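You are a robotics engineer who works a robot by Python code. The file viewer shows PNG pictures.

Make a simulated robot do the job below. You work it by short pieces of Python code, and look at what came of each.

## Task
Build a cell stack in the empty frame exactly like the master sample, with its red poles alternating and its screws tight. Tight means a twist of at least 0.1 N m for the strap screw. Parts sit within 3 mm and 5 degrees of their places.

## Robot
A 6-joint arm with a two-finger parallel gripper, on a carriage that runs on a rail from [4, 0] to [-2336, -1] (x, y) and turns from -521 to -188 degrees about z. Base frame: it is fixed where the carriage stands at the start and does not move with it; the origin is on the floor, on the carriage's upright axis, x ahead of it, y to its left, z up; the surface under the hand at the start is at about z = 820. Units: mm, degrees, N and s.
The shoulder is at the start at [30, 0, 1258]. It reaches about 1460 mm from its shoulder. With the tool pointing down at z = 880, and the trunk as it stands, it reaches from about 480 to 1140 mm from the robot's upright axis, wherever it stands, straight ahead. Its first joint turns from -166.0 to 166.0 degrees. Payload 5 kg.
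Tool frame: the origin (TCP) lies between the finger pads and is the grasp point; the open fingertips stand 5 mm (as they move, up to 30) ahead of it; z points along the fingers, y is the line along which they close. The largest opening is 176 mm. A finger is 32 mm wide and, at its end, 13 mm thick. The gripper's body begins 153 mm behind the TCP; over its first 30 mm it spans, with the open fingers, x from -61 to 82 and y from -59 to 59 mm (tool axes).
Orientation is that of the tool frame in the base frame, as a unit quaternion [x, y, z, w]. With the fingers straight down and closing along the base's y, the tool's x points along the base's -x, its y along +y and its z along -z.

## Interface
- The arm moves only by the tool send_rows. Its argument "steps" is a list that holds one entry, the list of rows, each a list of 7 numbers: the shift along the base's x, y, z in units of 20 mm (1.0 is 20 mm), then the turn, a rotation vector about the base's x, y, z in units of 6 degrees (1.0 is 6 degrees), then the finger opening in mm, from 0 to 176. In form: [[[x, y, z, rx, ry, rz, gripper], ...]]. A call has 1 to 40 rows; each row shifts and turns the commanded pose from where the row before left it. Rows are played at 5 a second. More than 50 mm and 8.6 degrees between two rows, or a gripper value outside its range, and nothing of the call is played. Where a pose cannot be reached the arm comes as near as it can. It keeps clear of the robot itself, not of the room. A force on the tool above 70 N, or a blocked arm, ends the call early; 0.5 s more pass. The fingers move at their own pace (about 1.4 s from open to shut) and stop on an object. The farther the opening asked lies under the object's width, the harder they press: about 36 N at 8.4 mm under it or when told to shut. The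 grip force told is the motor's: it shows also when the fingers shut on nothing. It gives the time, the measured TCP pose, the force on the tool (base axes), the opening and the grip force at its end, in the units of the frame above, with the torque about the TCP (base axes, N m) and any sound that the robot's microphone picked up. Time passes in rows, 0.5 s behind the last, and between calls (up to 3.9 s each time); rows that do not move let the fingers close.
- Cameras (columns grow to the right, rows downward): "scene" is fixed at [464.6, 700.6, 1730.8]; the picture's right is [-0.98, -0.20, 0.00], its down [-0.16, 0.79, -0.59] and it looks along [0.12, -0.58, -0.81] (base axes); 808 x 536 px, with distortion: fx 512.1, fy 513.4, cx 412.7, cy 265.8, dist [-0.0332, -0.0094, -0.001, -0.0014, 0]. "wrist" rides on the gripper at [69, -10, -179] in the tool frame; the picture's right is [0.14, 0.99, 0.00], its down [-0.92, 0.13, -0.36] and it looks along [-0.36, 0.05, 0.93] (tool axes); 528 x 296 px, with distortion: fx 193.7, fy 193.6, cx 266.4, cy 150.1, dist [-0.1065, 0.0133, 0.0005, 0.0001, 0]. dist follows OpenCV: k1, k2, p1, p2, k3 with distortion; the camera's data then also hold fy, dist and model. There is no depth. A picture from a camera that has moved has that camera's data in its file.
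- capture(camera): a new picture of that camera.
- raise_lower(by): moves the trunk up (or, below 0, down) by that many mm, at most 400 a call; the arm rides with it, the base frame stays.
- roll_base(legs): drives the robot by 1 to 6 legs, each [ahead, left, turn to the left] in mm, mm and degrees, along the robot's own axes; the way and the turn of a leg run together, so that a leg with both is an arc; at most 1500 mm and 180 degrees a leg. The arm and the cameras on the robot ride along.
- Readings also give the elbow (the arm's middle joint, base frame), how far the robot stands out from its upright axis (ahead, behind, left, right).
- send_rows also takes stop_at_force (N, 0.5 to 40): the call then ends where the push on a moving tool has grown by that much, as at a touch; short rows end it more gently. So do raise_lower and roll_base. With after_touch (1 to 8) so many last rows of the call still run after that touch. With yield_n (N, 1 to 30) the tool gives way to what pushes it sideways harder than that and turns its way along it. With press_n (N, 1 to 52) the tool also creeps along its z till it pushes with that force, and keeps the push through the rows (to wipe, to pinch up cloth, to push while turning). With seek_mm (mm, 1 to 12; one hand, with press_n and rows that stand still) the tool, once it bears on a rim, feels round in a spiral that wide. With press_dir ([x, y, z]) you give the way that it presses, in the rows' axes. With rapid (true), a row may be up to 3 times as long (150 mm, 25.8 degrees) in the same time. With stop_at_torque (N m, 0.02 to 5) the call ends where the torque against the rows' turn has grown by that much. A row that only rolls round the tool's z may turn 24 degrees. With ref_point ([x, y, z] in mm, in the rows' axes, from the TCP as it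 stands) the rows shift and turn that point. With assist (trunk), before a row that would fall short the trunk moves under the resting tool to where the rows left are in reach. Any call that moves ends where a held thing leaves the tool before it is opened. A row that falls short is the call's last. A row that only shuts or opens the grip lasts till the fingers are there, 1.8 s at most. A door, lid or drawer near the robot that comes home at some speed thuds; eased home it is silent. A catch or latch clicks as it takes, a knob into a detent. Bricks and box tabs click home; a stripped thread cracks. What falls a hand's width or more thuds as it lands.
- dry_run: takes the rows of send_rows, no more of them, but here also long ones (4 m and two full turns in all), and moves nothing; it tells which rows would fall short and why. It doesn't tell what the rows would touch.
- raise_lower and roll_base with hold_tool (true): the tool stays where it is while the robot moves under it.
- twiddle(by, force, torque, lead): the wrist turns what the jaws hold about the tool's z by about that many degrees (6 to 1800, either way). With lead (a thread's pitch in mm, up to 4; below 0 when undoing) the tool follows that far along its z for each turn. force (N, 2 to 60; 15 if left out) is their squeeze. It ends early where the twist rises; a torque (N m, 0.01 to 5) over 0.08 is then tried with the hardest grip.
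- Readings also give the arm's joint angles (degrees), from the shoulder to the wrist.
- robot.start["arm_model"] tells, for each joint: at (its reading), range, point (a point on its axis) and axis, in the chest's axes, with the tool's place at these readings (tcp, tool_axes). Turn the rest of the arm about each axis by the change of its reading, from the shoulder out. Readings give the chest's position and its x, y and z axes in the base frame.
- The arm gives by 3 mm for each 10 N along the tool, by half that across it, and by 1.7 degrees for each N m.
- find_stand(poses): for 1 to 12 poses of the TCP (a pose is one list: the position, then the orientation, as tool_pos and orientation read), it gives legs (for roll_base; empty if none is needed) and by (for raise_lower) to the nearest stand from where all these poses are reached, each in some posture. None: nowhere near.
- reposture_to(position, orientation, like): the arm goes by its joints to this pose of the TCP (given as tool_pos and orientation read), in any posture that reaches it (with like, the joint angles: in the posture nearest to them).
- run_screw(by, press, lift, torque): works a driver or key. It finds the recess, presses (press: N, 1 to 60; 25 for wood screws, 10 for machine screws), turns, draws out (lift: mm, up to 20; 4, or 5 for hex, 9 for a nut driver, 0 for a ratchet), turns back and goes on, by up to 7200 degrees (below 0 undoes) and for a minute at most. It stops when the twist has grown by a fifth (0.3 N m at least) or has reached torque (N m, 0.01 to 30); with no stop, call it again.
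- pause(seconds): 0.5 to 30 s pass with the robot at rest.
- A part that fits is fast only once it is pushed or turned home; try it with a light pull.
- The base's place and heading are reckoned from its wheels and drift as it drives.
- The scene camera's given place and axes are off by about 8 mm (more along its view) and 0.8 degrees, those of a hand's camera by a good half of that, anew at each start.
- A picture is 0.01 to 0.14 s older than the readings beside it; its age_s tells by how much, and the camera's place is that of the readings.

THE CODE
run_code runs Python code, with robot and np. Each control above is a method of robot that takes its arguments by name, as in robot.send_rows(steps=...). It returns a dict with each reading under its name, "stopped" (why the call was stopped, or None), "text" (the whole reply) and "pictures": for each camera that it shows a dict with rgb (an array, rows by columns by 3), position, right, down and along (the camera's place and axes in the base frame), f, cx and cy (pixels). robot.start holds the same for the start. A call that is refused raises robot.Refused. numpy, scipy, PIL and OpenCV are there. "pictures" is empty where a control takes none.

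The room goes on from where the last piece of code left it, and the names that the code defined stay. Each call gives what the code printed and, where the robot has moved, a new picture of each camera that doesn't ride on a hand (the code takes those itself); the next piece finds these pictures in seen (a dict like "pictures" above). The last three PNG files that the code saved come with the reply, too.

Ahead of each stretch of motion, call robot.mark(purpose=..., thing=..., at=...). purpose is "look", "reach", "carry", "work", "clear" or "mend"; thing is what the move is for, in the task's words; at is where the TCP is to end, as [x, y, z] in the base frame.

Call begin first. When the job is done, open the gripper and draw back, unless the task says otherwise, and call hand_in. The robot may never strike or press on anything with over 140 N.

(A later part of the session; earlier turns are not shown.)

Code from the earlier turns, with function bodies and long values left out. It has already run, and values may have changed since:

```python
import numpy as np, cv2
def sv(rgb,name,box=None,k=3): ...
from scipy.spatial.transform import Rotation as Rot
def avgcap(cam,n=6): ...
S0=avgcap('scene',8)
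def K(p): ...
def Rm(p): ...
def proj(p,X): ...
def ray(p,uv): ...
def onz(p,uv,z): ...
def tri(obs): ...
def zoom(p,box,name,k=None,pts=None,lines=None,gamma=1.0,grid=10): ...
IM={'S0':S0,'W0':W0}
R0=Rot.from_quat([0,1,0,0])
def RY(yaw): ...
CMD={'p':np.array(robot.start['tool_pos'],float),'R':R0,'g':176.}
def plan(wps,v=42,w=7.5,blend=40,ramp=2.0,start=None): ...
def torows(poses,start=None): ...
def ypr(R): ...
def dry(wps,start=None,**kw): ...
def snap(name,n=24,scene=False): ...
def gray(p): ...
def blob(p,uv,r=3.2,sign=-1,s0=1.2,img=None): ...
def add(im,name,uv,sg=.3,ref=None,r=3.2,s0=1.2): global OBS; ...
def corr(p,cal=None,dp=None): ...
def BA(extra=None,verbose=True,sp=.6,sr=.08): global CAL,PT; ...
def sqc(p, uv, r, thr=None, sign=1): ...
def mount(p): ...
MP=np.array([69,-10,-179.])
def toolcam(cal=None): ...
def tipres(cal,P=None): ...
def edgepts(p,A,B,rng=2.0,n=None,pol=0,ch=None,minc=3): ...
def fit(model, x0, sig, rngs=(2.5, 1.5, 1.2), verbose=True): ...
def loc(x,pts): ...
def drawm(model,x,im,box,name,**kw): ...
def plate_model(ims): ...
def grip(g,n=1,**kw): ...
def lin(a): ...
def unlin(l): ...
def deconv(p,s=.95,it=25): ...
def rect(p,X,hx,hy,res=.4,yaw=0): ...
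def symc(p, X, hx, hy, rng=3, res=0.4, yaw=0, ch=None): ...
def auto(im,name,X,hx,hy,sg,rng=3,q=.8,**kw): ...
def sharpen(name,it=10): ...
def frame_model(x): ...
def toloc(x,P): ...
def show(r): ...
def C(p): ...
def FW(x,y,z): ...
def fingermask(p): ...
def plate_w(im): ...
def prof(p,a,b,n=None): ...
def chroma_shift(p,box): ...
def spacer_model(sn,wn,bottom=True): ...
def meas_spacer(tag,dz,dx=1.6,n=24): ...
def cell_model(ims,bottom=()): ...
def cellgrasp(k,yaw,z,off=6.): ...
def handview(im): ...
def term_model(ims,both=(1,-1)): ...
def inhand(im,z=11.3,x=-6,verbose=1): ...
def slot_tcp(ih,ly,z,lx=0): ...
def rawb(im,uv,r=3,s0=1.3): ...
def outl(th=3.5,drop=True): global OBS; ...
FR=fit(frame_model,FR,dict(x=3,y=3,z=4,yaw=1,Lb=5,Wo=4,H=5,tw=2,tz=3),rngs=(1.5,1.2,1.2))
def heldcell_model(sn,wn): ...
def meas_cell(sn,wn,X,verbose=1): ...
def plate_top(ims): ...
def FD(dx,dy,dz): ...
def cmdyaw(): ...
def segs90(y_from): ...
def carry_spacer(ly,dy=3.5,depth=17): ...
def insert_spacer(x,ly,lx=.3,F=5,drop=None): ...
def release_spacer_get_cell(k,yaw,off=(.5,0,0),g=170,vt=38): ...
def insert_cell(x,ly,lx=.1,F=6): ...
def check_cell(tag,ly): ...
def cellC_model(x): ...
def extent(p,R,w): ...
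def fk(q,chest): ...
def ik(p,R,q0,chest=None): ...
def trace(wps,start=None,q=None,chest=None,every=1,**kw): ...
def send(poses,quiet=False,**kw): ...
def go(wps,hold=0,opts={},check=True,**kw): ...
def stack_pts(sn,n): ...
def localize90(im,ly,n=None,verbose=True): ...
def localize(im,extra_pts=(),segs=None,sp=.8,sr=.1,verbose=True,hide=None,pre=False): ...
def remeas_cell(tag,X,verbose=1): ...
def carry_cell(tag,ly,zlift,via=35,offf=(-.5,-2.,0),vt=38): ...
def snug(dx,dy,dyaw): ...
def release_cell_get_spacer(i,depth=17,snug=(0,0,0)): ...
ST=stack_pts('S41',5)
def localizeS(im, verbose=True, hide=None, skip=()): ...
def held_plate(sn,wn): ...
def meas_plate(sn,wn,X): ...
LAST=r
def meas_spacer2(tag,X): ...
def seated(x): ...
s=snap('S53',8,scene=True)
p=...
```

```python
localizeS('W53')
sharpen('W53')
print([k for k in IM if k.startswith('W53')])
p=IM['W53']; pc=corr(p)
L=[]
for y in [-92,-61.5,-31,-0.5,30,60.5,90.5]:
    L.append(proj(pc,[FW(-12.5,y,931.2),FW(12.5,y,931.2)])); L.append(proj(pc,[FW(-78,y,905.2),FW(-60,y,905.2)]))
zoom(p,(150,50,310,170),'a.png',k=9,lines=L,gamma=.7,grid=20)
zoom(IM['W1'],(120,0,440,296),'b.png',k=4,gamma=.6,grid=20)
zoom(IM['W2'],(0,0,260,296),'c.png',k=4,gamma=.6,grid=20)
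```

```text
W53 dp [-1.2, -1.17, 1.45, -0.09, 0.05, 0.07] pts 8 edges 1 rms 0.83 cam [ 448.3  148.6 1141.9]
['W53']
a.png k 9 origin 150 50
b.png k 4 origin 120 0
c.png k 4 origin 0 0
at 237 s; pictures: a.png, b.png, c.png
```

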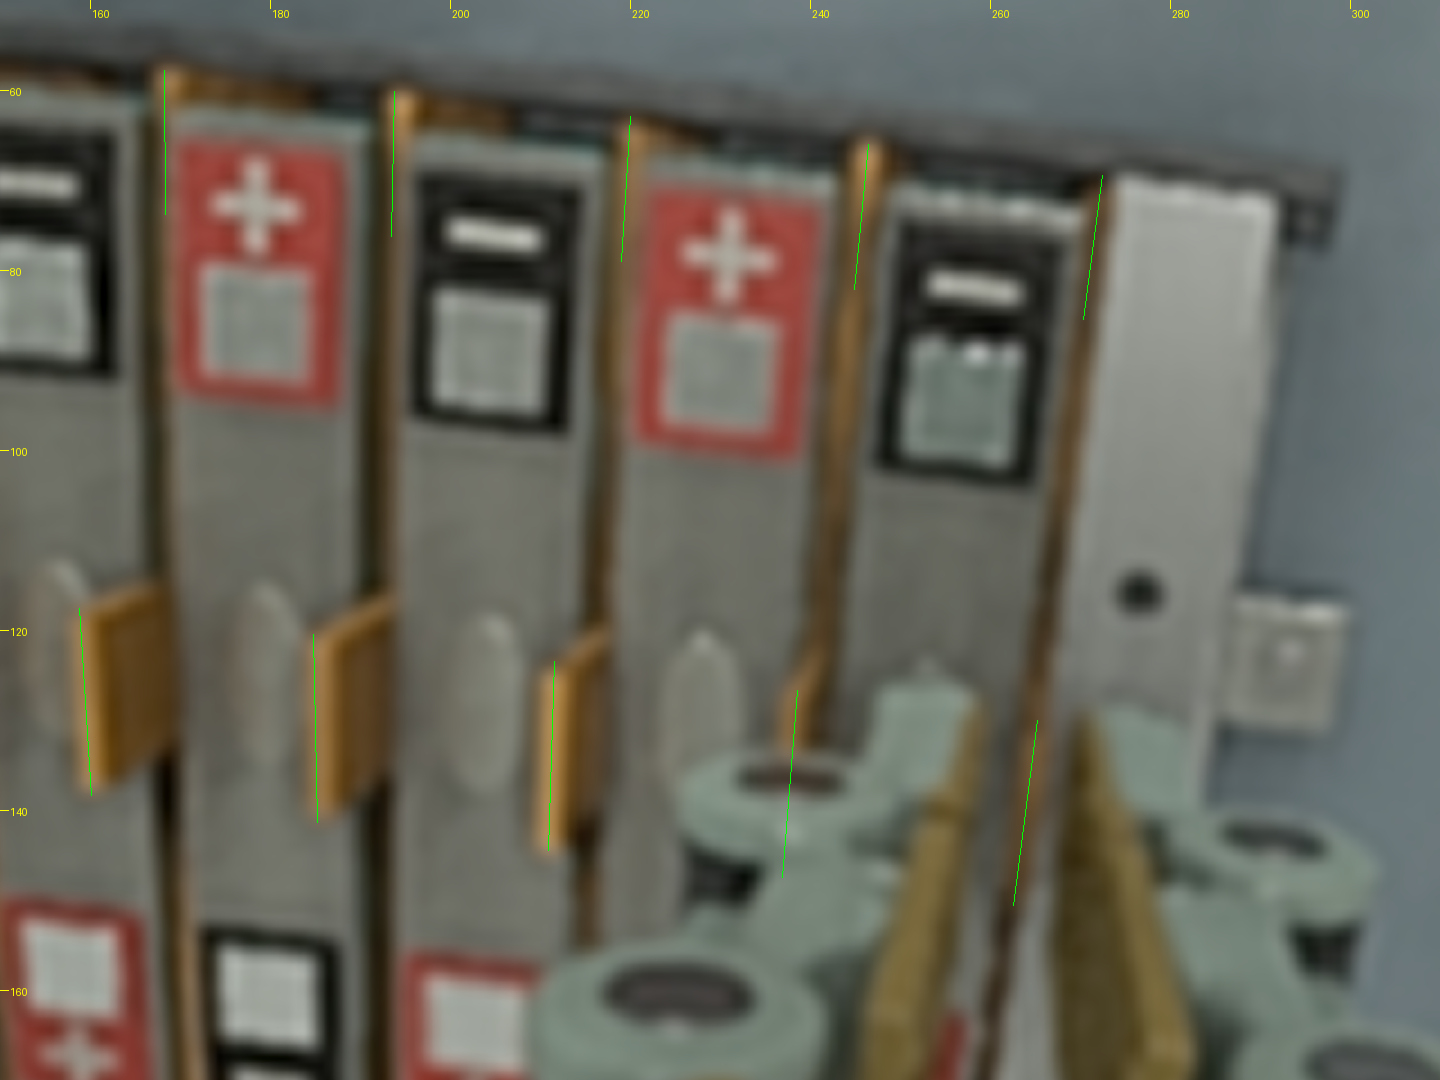

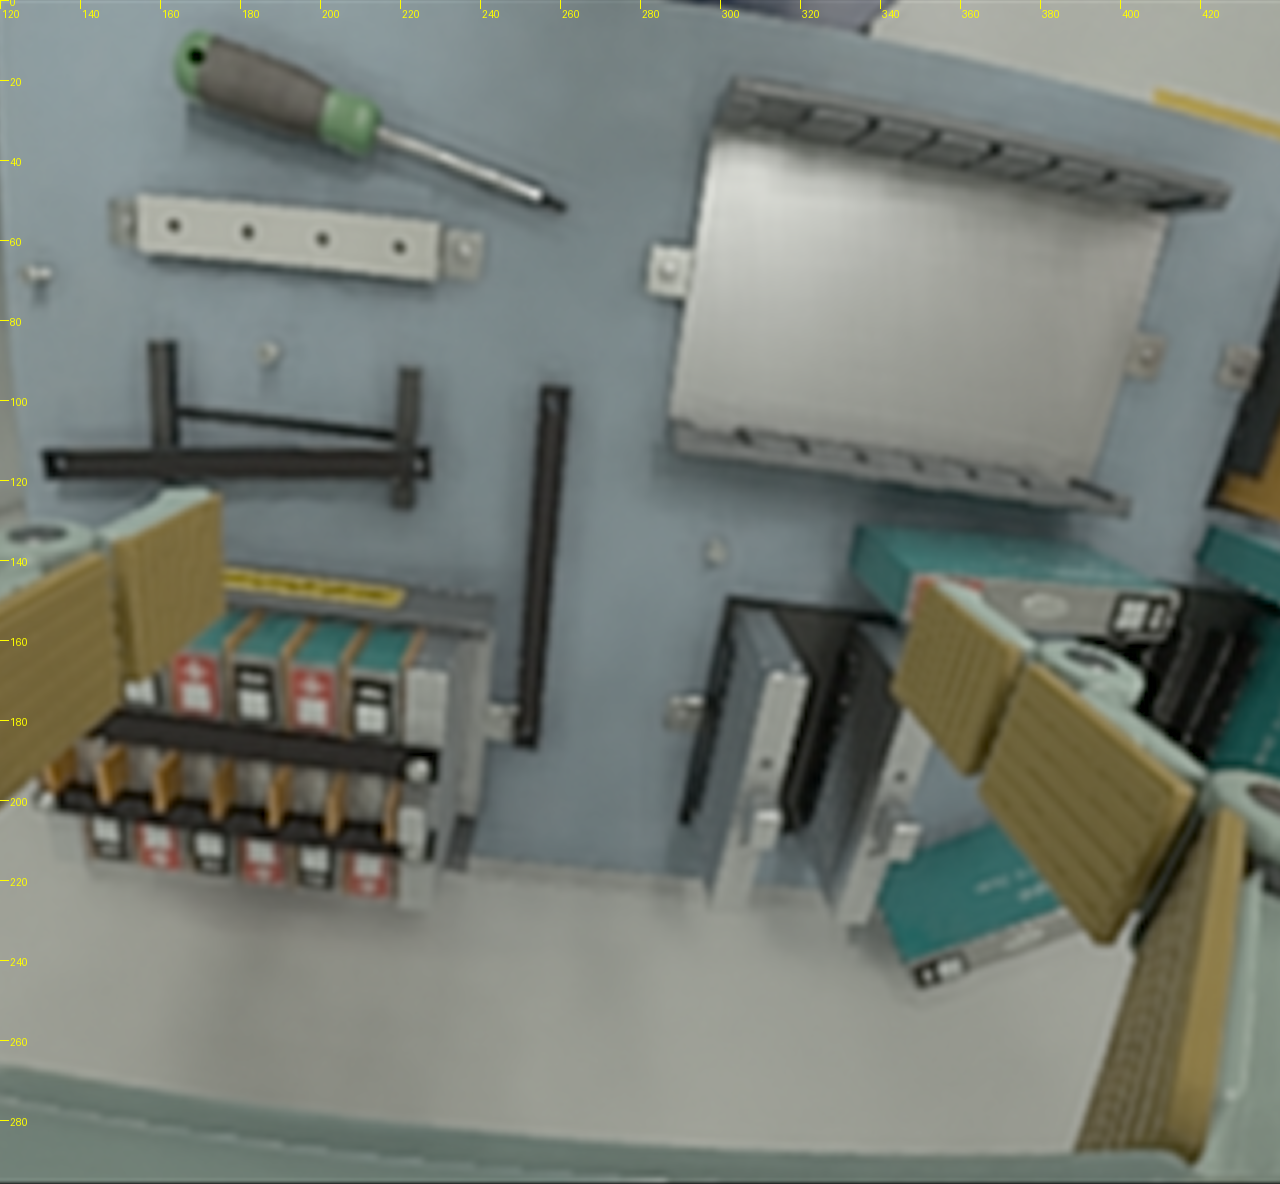

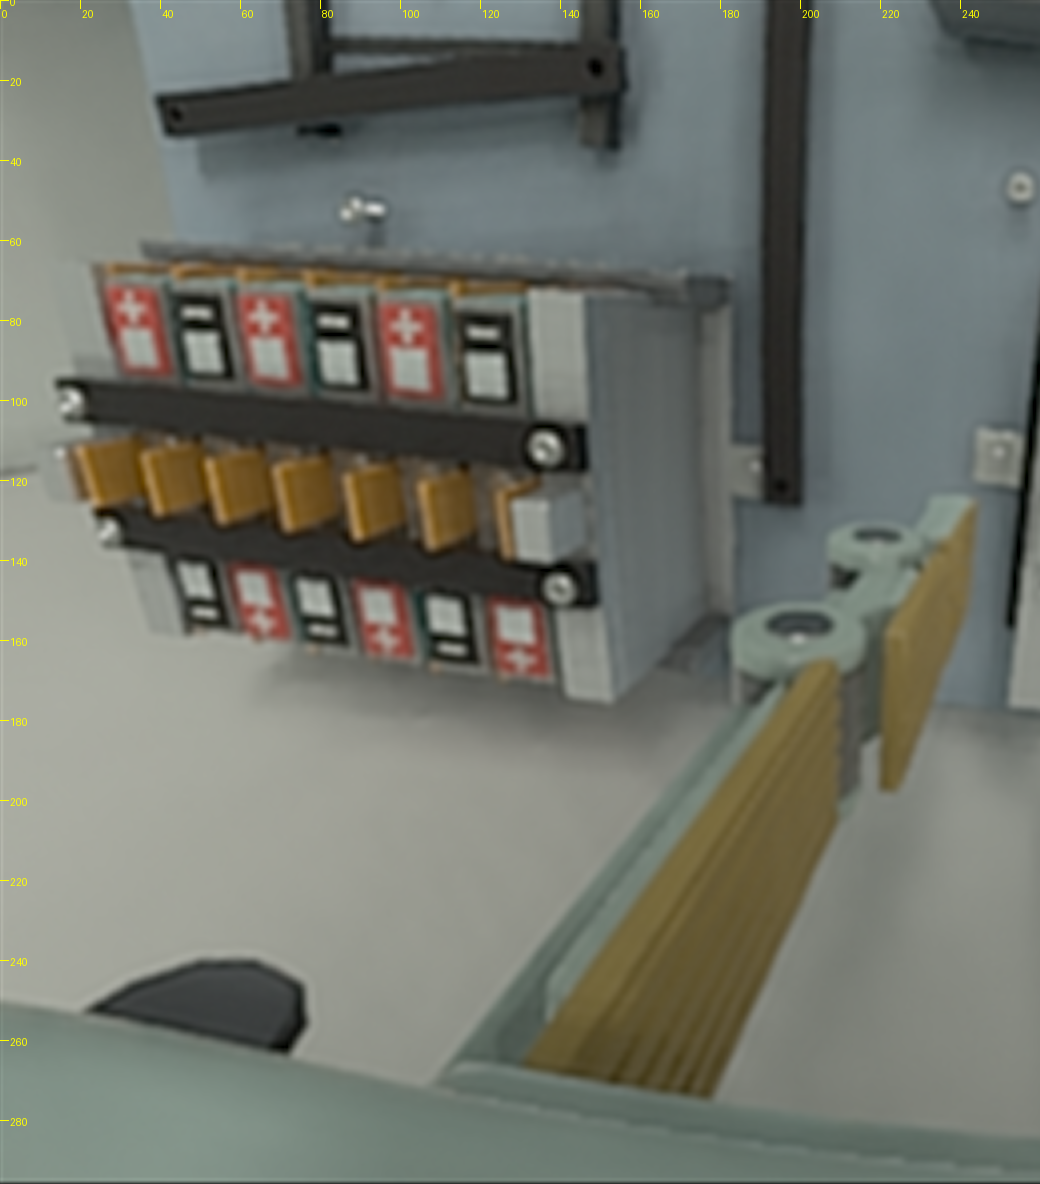

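```python
from scipy.spatial import ConvexHull
def strapR(x): return Rot.from_euler('ZYX',[x['yaw'],-x['pit'],x.get('rol',0)],degrees=True)
def strapP(x,pts): return np.array([x['x'],x['y'],x['z']])+strapR(x).apply(np.atleast_2d(np.array(pts,float)))
def strapsil(x,im,spans=((-.95,.95),),ends=(1,-1),sides=(1,-1)):
    # silhouette edges of a strap (origin: middle of the top face; x along it)
    L,W,T=x['L'],x['W'],x['T']; c=strapR(x).inv().apply(corr(IM[im])['position']-[x['x'],x['y'],x['z']]); out=[]
    for s in sides:
        z=-T if s*c[1]>W else 0
        for a,b in spans:
            A,B=strapP(x,[(a*L,s*W,z),(b*L,s*W,z)])
            out.append((im,A,B,dict(pol=-s*1,minc=2)) if 0 else (im,A,B,dict(minc=2)))
    for s in ends:
        z=-T if s*c[0]>L else 0
        out.append((im,*strapP(x,[(s*L,-W+3,z),(s*L,W-3,z)]),dict(minc=2,n=4)))
    return out
def m2(x):
    return strapsil(x,'S0')+strapsil(x,'W1')+strapsil(x,'W2',((-.3,.8),),ends=(1,))+strapsil(x,'W3',((0,.8),),ends=(1,))+strapsil(x,'W4',((-.95,.8),))+strapsil(x,'W6',((-.95,.5),),ends=(-1,))
x0=dict(x=699.8,y=-122,z=826,yaw=2,pit=2,L=111,W=8,T=6)
S2=fit(m2,x0,dict(x=3,y=3,z=3,yaw=1,pit=1,L=3,W=2,T=2),verbose=2)
drawm(m2,S2,'W4',(120,120,260,260),'a.png',k=8,gamma=.6)
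drawm(m2,S2,'W3',(120,0,260,140),'b.png',k=8,gamma=.6)
drawm(m2,S2,'S0',(330,185,440,230),'c.png',k=12,gamma=.6)
```

```text
{'x': (699.21, 0.17), 'y': (-121.94, 0.15), 'z': (826.69, 0.51), 'yaw': (2.04, 0.12), 'pit': (1.62, 0.28), 'L': (113.36, 0.18), 'W': (8.73, 0.15), 'T': (6.98, 0.7)}
[('S0', 29, -0.05), ('S0', 29, 0.02), ('S0', 4, 0.21), ('S0', 4, 0.0), ('W1', 28, -0.02), ('W1', 28, 0.07), ('W1', 4, 0.12), ('W1', 4, 0.05), ('W2', 24, 0.09), ('W2', 24, 0.07), ('W2', 4, -0.17), ('W3', 20, 0.07), ('W3', 20, -0.03), ('W3', 4, -0.0), ('W4', 9, -0.23), ('W4', 12, -0.1), ('W4', 1, -1.01), ('W4', 4, -0.05), ('W6', 5, -0.07), ('W6', 15, 0.01), ('W6', 4, 0.0)]
a.png k 8 origin 120 120
b.png k 8 origin 120 0
c.png k 12 origin 330 185
at 237 s; pictures: a.png, b.png, c.png
```

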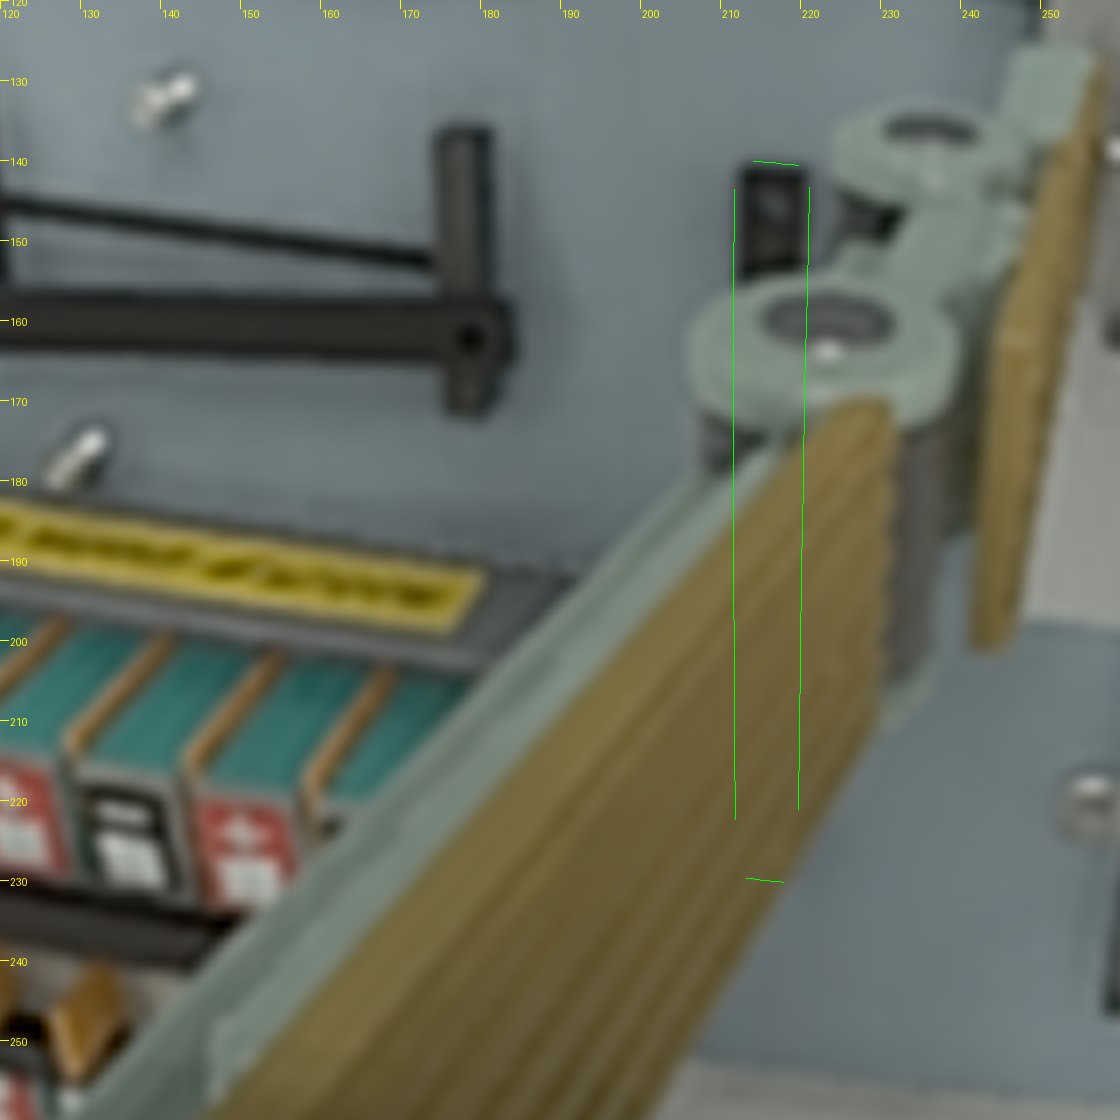

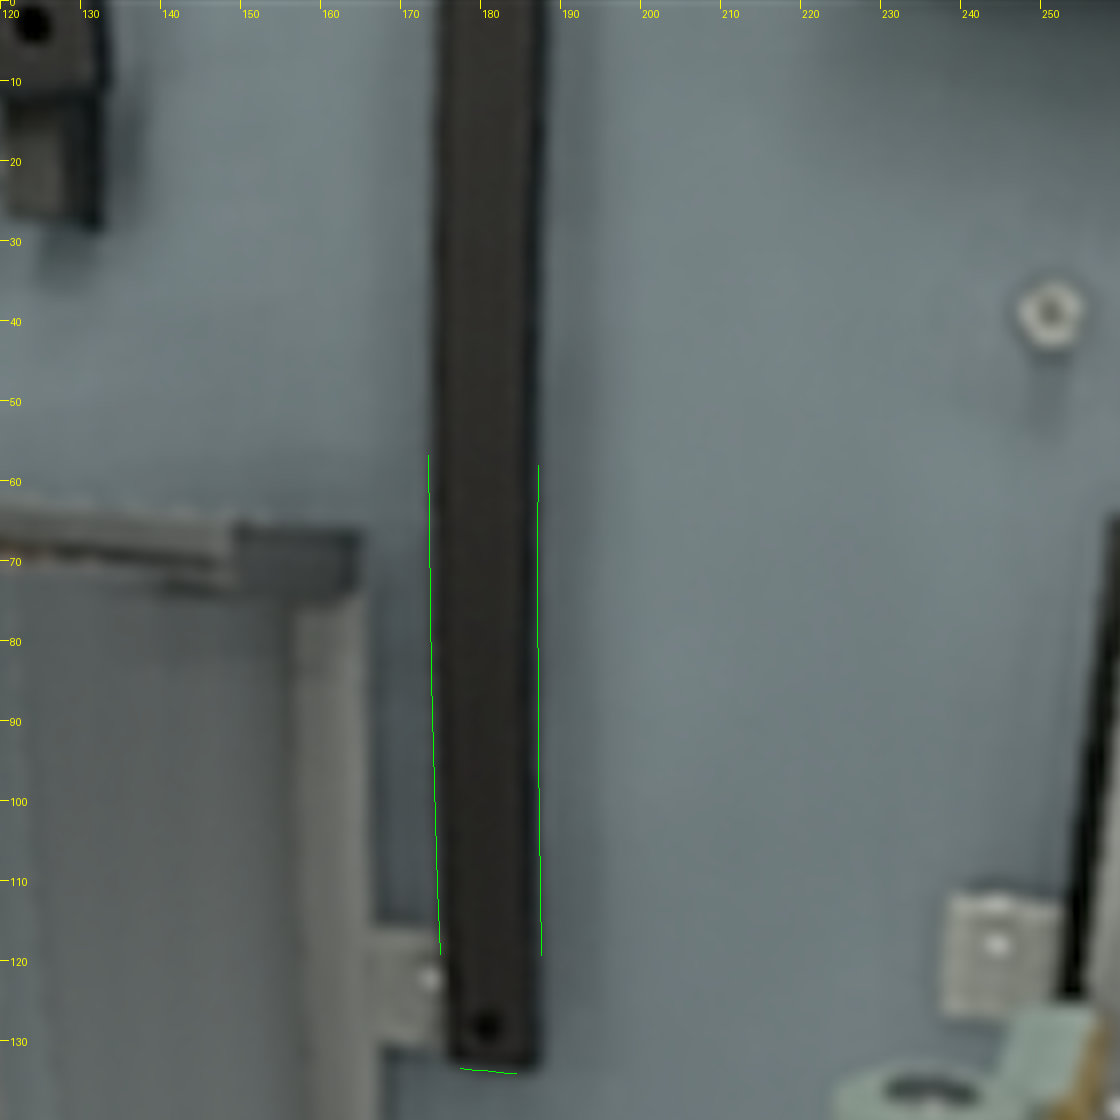

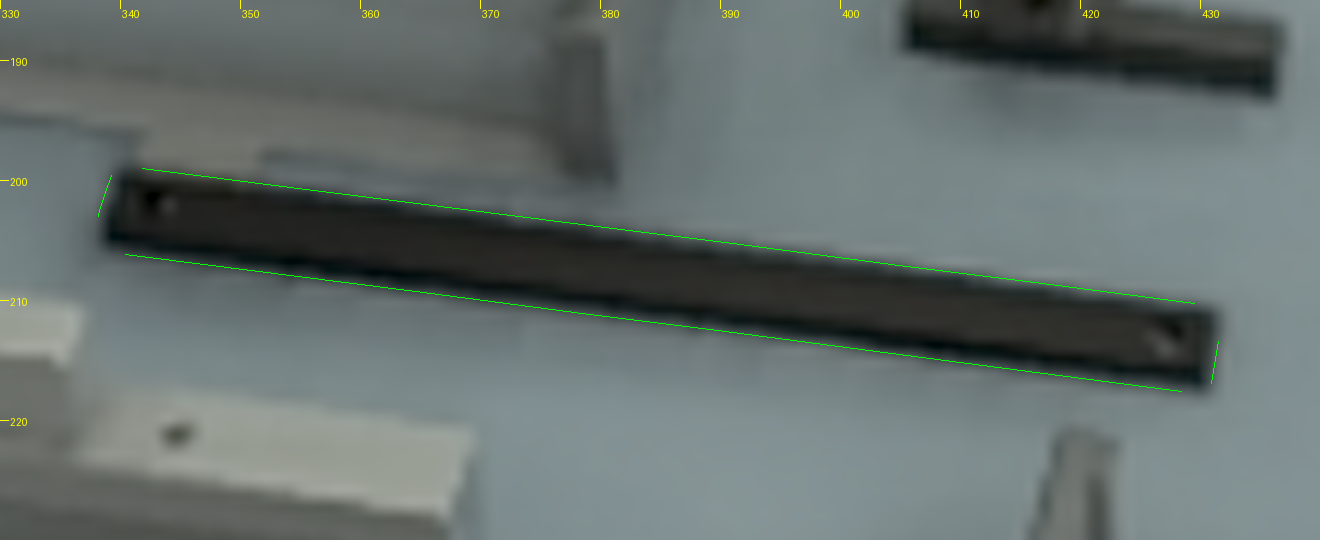

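```python
def RS(x): return Rot.from_euler('ZY',[x['yaw'],-x['pit']],degrees=True)*R0
S2['pit']=1.7
g2=strapP(S2,[(-14,0,0)])[0]; print(g2)
Rg=RS(S2)
robot.mark(purpose="reach",thing="strap",at=[float(g2[0]),float(g2[1]),851.0])
hov=g2+Rg.apply([0,0,-62])
r=go([(CMD['p']+[0,0,22],None,11,15),((620,-40,985),Rot.from_euler('ZY',[1.5,-1],degrees=True)*R0,34,60),((hov[0],hov[1],940),Rg,34,40),(hov,Rg,34)],hold=1)
p=snap('W54',16); s=snap('S54',8,scene=True)
zoom(p,(0,0,528,296),'a.png',k=3,grid=50,gamma=.7,lines=[proj(corr(p),np.linspace(s_[1],s_[2],8)) for s_ in strapsil(S2,'W54')])
```

```text
[ 685.2 -122.4  826.3]
t 240.0 pos [685.4, -124.7, 888.6] yaw,lean [1.95, -1.6, -0.26] F [0.0, -0.8, 0.3] T [-0.02, 0.0, -0.01] w 34.0 gf 0.2 | pos-cmd [2.0, -2.2, 0.4]
a.png k 3 origin 0 0
at 240 s; pictures: scene, a.png
```

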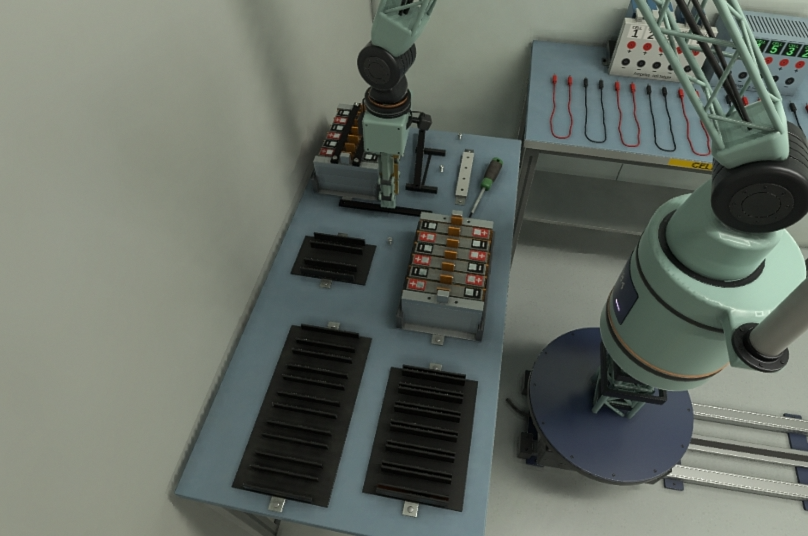

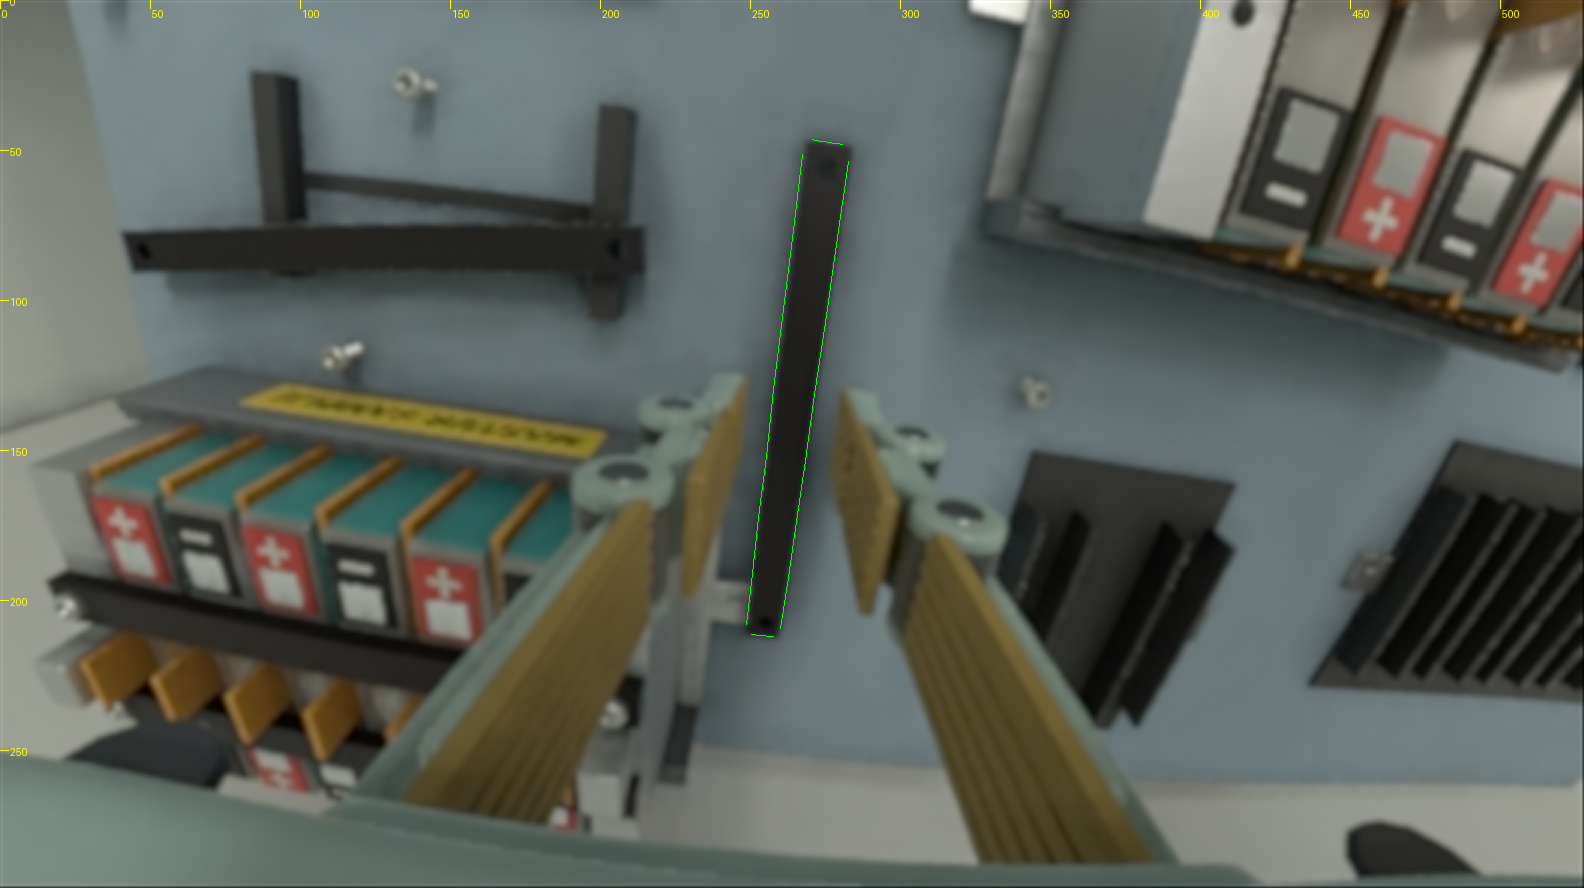

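```python
sharpen('W54')
def m2b(x):
    return strapsil(x,'S0')+strapsil(x,'W1')+strapsil(x,'W2',((-.3,.8),),ends=(1,))+strapsil(x,'W3',((0,.8),),ends=(1,))
S2=fit(m2b,S2,dict(x=3,y=3,z=3,yaw=1,pit=1,L=3,W=2,T=2))
# locate this picture by the strap itself + landmarks
IM['W54']['dp']=np.array([-.3,-1.2,.7,0,0,0])
S2c=fit(lambda x:strapsil(x,'W54'),S2,dict(x=3,y=3,z=3,yaw=1,pit=1,W=2))
handview('W54')
Rh=Rot.from_quat(LAST['orientation'])
print('MP',MP, 'R0',R0.as_quat())
x0=dict(S2,x=14,y=2,z=-62,yaw=0,pit=0)
H2=fit(lambda x:strapsil(x,'H'),x0,dict(x=4,y=4,z=4,yaw=1,pit=1,W=2))
S1=dict(x=647.4,y=-300,z=838,yaw=96.6,pit=0,L=113.3,W=8.7,T=6)
def m1(x): return strapsil(x,'S0',((-.95,-.6),(-.1,.7)),ends=(-1,))+strapsil(x,'W54',((-.95,-.6),(-.1,.7)))+strapsil(x,'W1',((-.95,-.6),(-.1,.7)))+strapsil(x,'W2',((-.95,-.6),(-.1,.2)),ends=(-1,))
S1=fit(m1,S1,dict(x=3,y=3,z=3,yaw=1,pit=1,W=2,T=1,L=1),verbose=2)
drawm(m1,S1,'W54',(30,10,230,130),'a.png',k=7,gamma=.55)
zoom(IM['W54'],(255,35,295,75),'b.png',k=20,gamma=.5)
```

```text
{'x': (699.24, 0.19), 'y': (-121.85, 0.17), 'z': (826.67, 0.52), 'yaw': (1.88, 0.16), 'pit': (1.41, 0.32), 'L': (113.43, 0.19), 'W': (8.74, 0.16), 'T': (6.95, 0.73)}
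{'x': (698.71, 0.38), 'y': (-122.18, 0.12), 'z': (827.33, 1.32), 'yaw': (1.86, 0.11), 'pit': (1.16, 0.89), 'W': (8.81, 0.13)}
MP [  69.  -10. -179.] R0 [0. 1. 0. 0.]
{'x': (12.34, 0.45), 'y': (1.53, 0.13), 'z': (-61.14, 1.4), 'yaw': (-0.08, 0.11), 'pit': (-0.34, 0.95), 'W': (8.82, 0.13)}
{'x': (647.66, 0.08), 'y': (-301.02, 0.3), 'z': (837.25, 0.54), 'yaw': (96.58, 0.07), 'pit': (-0.02, 0.33), 'L': (113.43, 0.38), 'W': (8.54, 0.09), 'T': (5.94, 0.78)}
[('S0', 3, -0.32), ('S0', 8, -0.4), ('S0', 3, -0.06), ('S0', 8, -0.22), ('S0', 4, 0.01), ('W54', 8, 0.45), ('W54', 24, 0.33), ('W54', 8, 0.29), ('W54', 24, 0.19), ('W54', 4, -0.1), ('W54', 4, 0.83), ('W1', 5, -0.47), ('W1', 13, -0.16), ('W1', 5, -0.32), ('W1', 13, -0.28), ('W1', 4, 0.26), ('W1', 4, -0.13), ('W2', 6, -0.19), ('W2', 5, -0.06), ('W2', 6, -0.11), ('W2', 5, 0.01), ('W2', 4, -0.44)]
a.png k 7 origin 30 10
b.png k 20 origin 255 35
at 240 s; pictures: a.png, b.png
```

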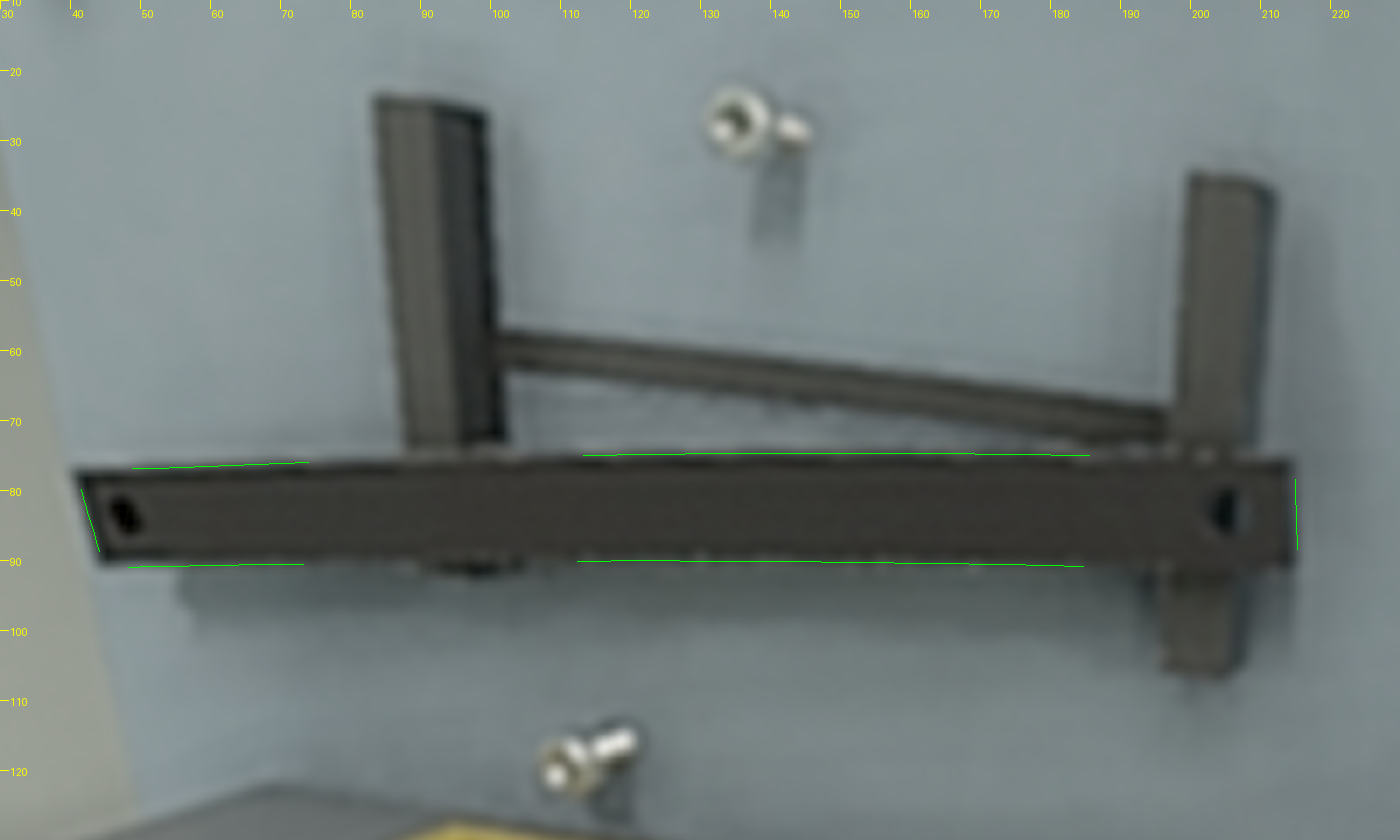

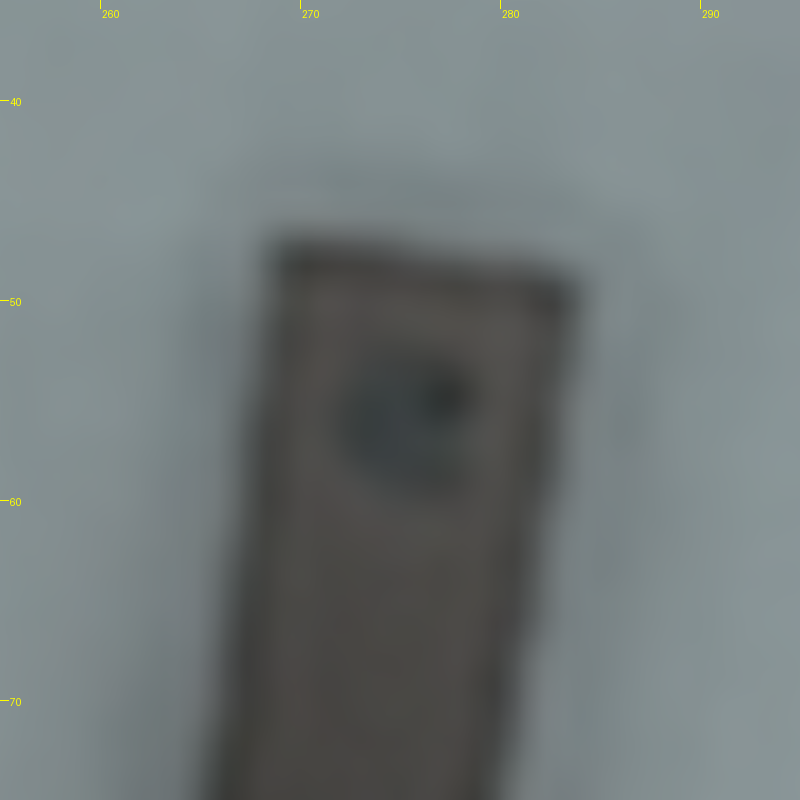

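```python
tgt=CMD['p']+Rg.apply([0,0,37])+[0,1.6,0]
r=go([(tgt,None,30)],v=20,opts=dict(stop_at_force=10))
if not r['stopped']:
    r=grip(0,1)
    r=grip(0,2)
p=snap('W55',16); sharpen('W55'); handview('W55')
H2=fit(lambda x:strapsil(x,'H',((-.95,-.4),(.5,.95))),dict(H2,y=0,z=-24.5),dict(x=4,y=4,z=2,yaw=1,pit=1,W=2),verbose=2)
drawm(lambda x:strapsil(x,'H'),H2,'H',(180,0,350,260),'a.png',k=4,gamma=.6)
```

```text
t 242.0 pos [684.5, -121.8, 849.9] yaw,lean [1.95, -1.6, -0.26] F [-0.2, -0.2, 0.9] T [0.03, -0.04, -0.02] w 29.8 gf 0.1 | pos-cmd [0.0, -0.9, -1.4]
t 242.7 pos [684.5, -121.6, 850.0] yaw,lean [1.95, -1.72, 0.2] F ('mean', [-0.04, 0.03, -0.06]) T [0.01, -0.01, -0.01] w 17.9 gf 35.1 | pos-cmd [0.0, -0.7, -1.3]
t 243.2 pos [684.4, -121.6, 850.0] yaw,lean [1.95, -1.72, 0.2] F ('mean', [0.08, -0.11, -0.04]) T [0.02, -0.02, 0.01] w 17.9 gf 36.0 | pos-cmd [-0.1, -0.7, -1.3]
{'x': (13.86, 0.47), 'y': (-0.05, 0.09), 'z': (-21.82, 1.4), 'yaw': (0.07, 0.06), 'pit': (-1.32, 0.92), 'W': (8.77, 0.11)}
[('H', 22, 0.07), ('H', 10, -0.1), ('H', 22, -0.1), ('H', 10, 0.11), ('H', 4, -0.02), ('H', 4, -0.01)]
a.png k 4 origin 180 0
at 243 s; pictures: scene, a.png
```

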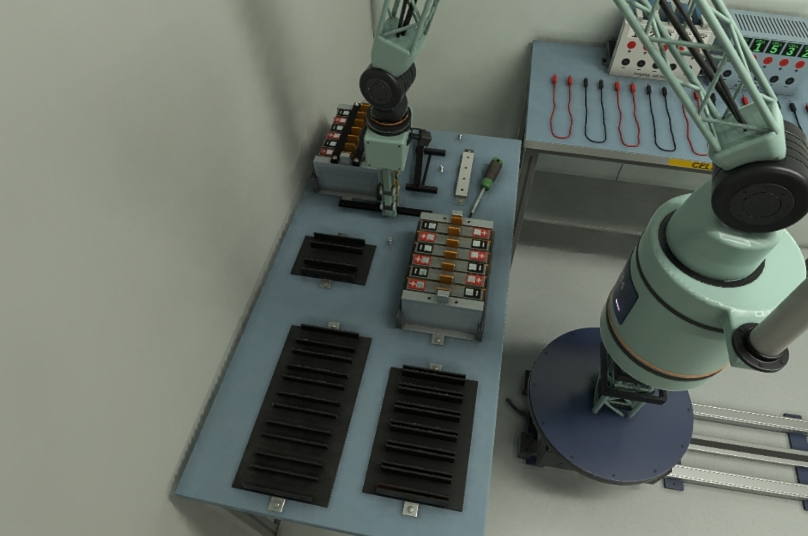

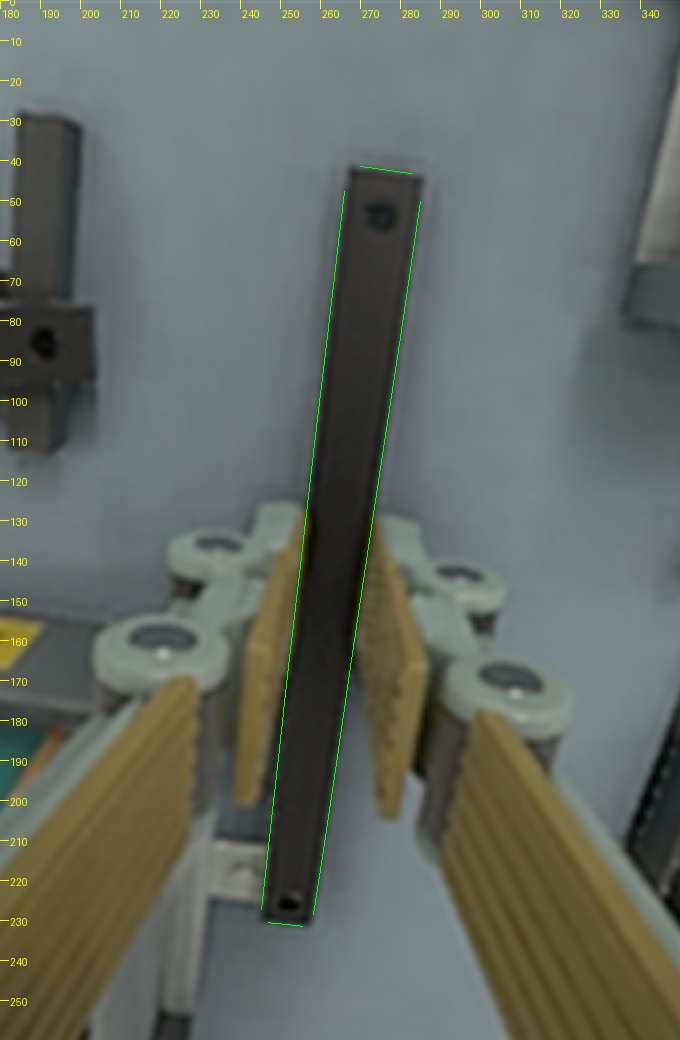

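```python
OFF=np.array([.5,-.8,0])
hov=FW(39.5,-14.2,951)-OFF
robot.mark(purpose="carry",thing="strap",at=[float(v) for v in FW(38.5,-14.2,942.5)])
p0=CMD['p'].copy()
r=go([(p0+[0,3,25],None,0,10,25),(p0+[-5,12,135],Rg,0,40),((hov[0],hov[1],990),90.32,0,15),(hov,90.32,0,0,18)],hold=2)
p=snap('W56',16); s=snap('S56',12,scene=True)
zoom(p,(100,0,430,280),'a.png',k=4,grid=50,gamma=.7)
zoom(s,(390,190,510,320),'b.png',k=8,grid=20,gamma=.7)
```

```text
t 247.7 pos [557.3, 52.3, 949.6] yaw,lean [90.32, 0.08, 0.08] F ('mean', [0.24, 0.27, -1.17]) T [-0.01, 0.02, -0.01] w 17.9 gf 35.7 | pos-cmd [-0.2, 0.2, -1.4]
a.png k 4 origin 100 0
b.png k 8 origin 390 190
at 248 s; pictures: scene, a.png, b.png
```

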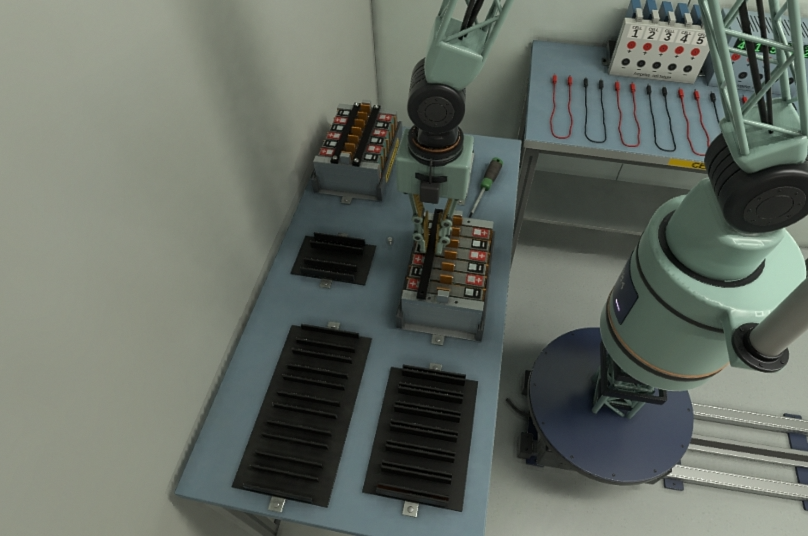

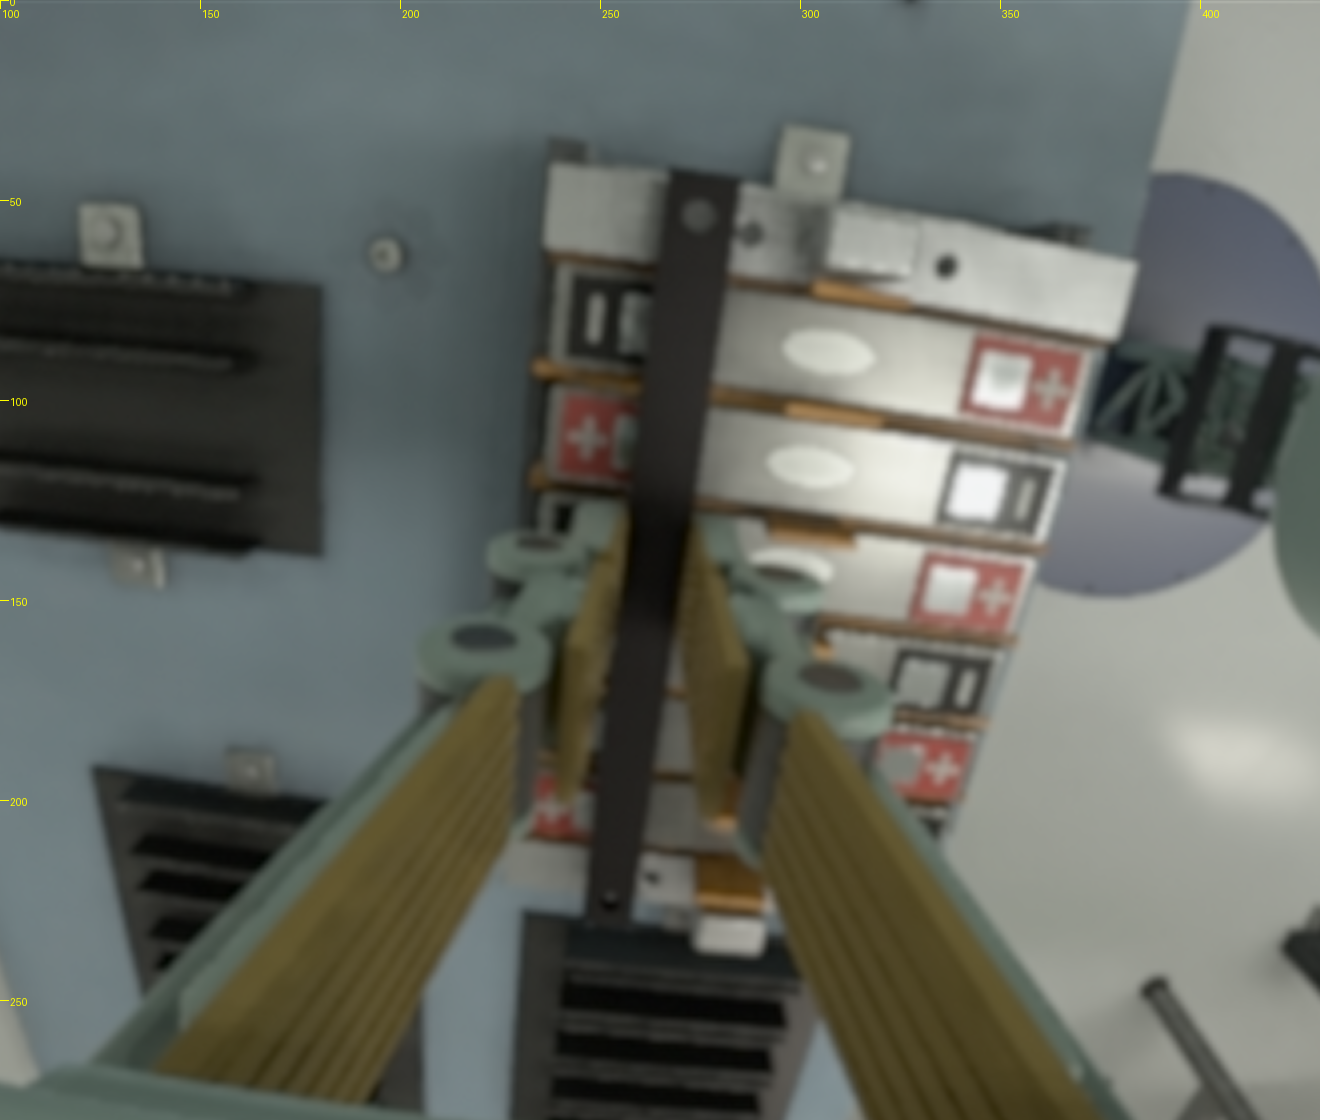

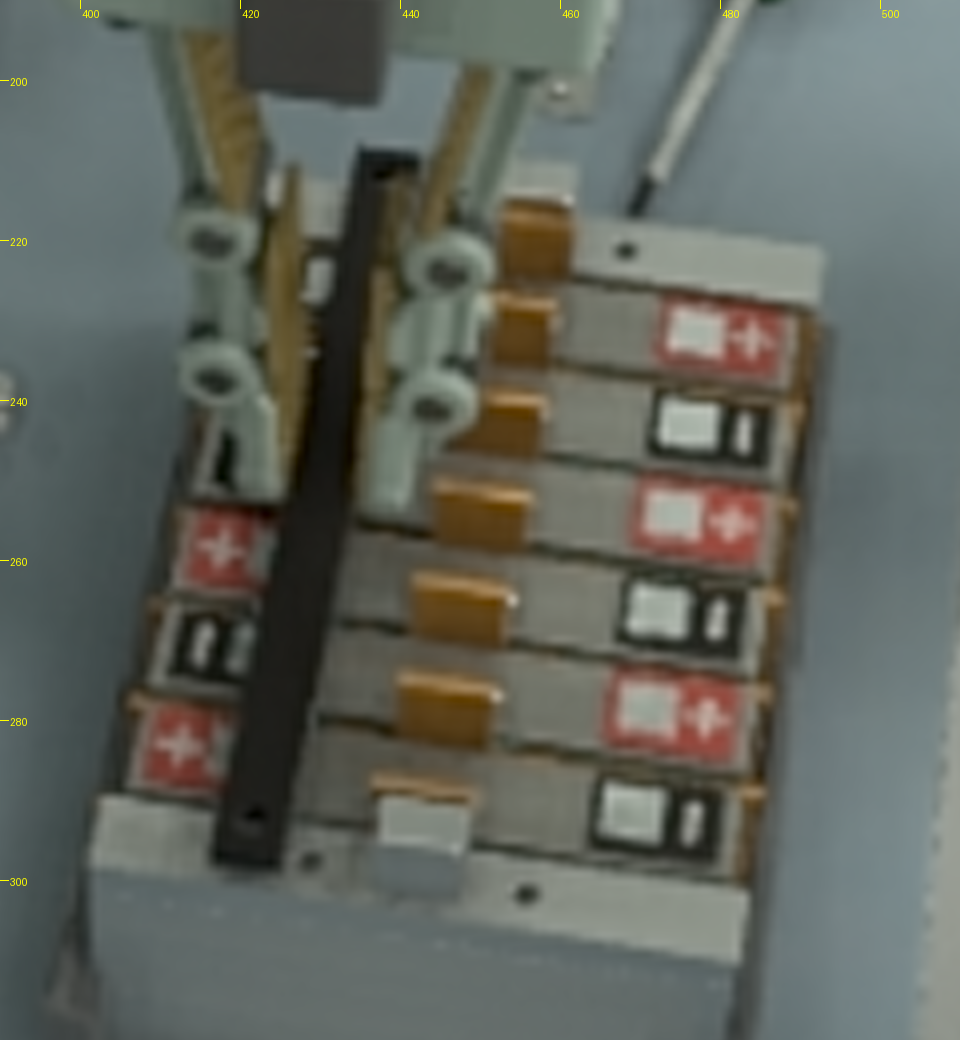

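```python
print([ [np.round(toloc(FR,X),1).tolist() for X in s] for s in ST])
s54=IM['S54']; s56=IM['S56']
for nm in ['S54','S55' if 'S55' in IM else 'S53','S56']:
    s=IM[nm]; pc=corr(s); out=[]
    for lx,ly in [(26,-103.5),(-26,-103.5),(26,103),(-26,103)]:
        uv=proj(pc,FW(lx,ly,911.3))[0]; n=rawb(nm,uv,2.5,1.0); out.append(np.round(toloc(FR,onz(pc,n,911.3)[0]).ravel()[:2],2).tolist())
    print(nm,out)
```

```text
[[[[-47.1, -77.1, 91.3]], [[49.2, -77.2, 91.3]]], [[[-48.3, -45.8, 91.3]], [[47.8, -46.1, 91.3]]], [[[-47.9, -16.1, 91.3]], [[47.9, -16.2, 91.3]]], [[[-47.5, 14.9, 91.3]], [[48.5, 14.8, 91.3]]], [[[-48.4, 44.7, 91.3]], [[47.9, 44.7, 91.3]]]]
S54 [[25.96, -103.4], [-25.6, -102.59], [25.46, 102.8], [-26.39, 102.81]]
S53 [[28.7, -98.81], [-10.54, -82.4], [25.67, 102.9], [-26.46, 102.77]]
S56 [[-24.52, -105.02], [-25.49, -102.79], [25.56, 102.82], [-26.39, 102.8]]
at 248 s; pictures: none, as the robot has not moved
```

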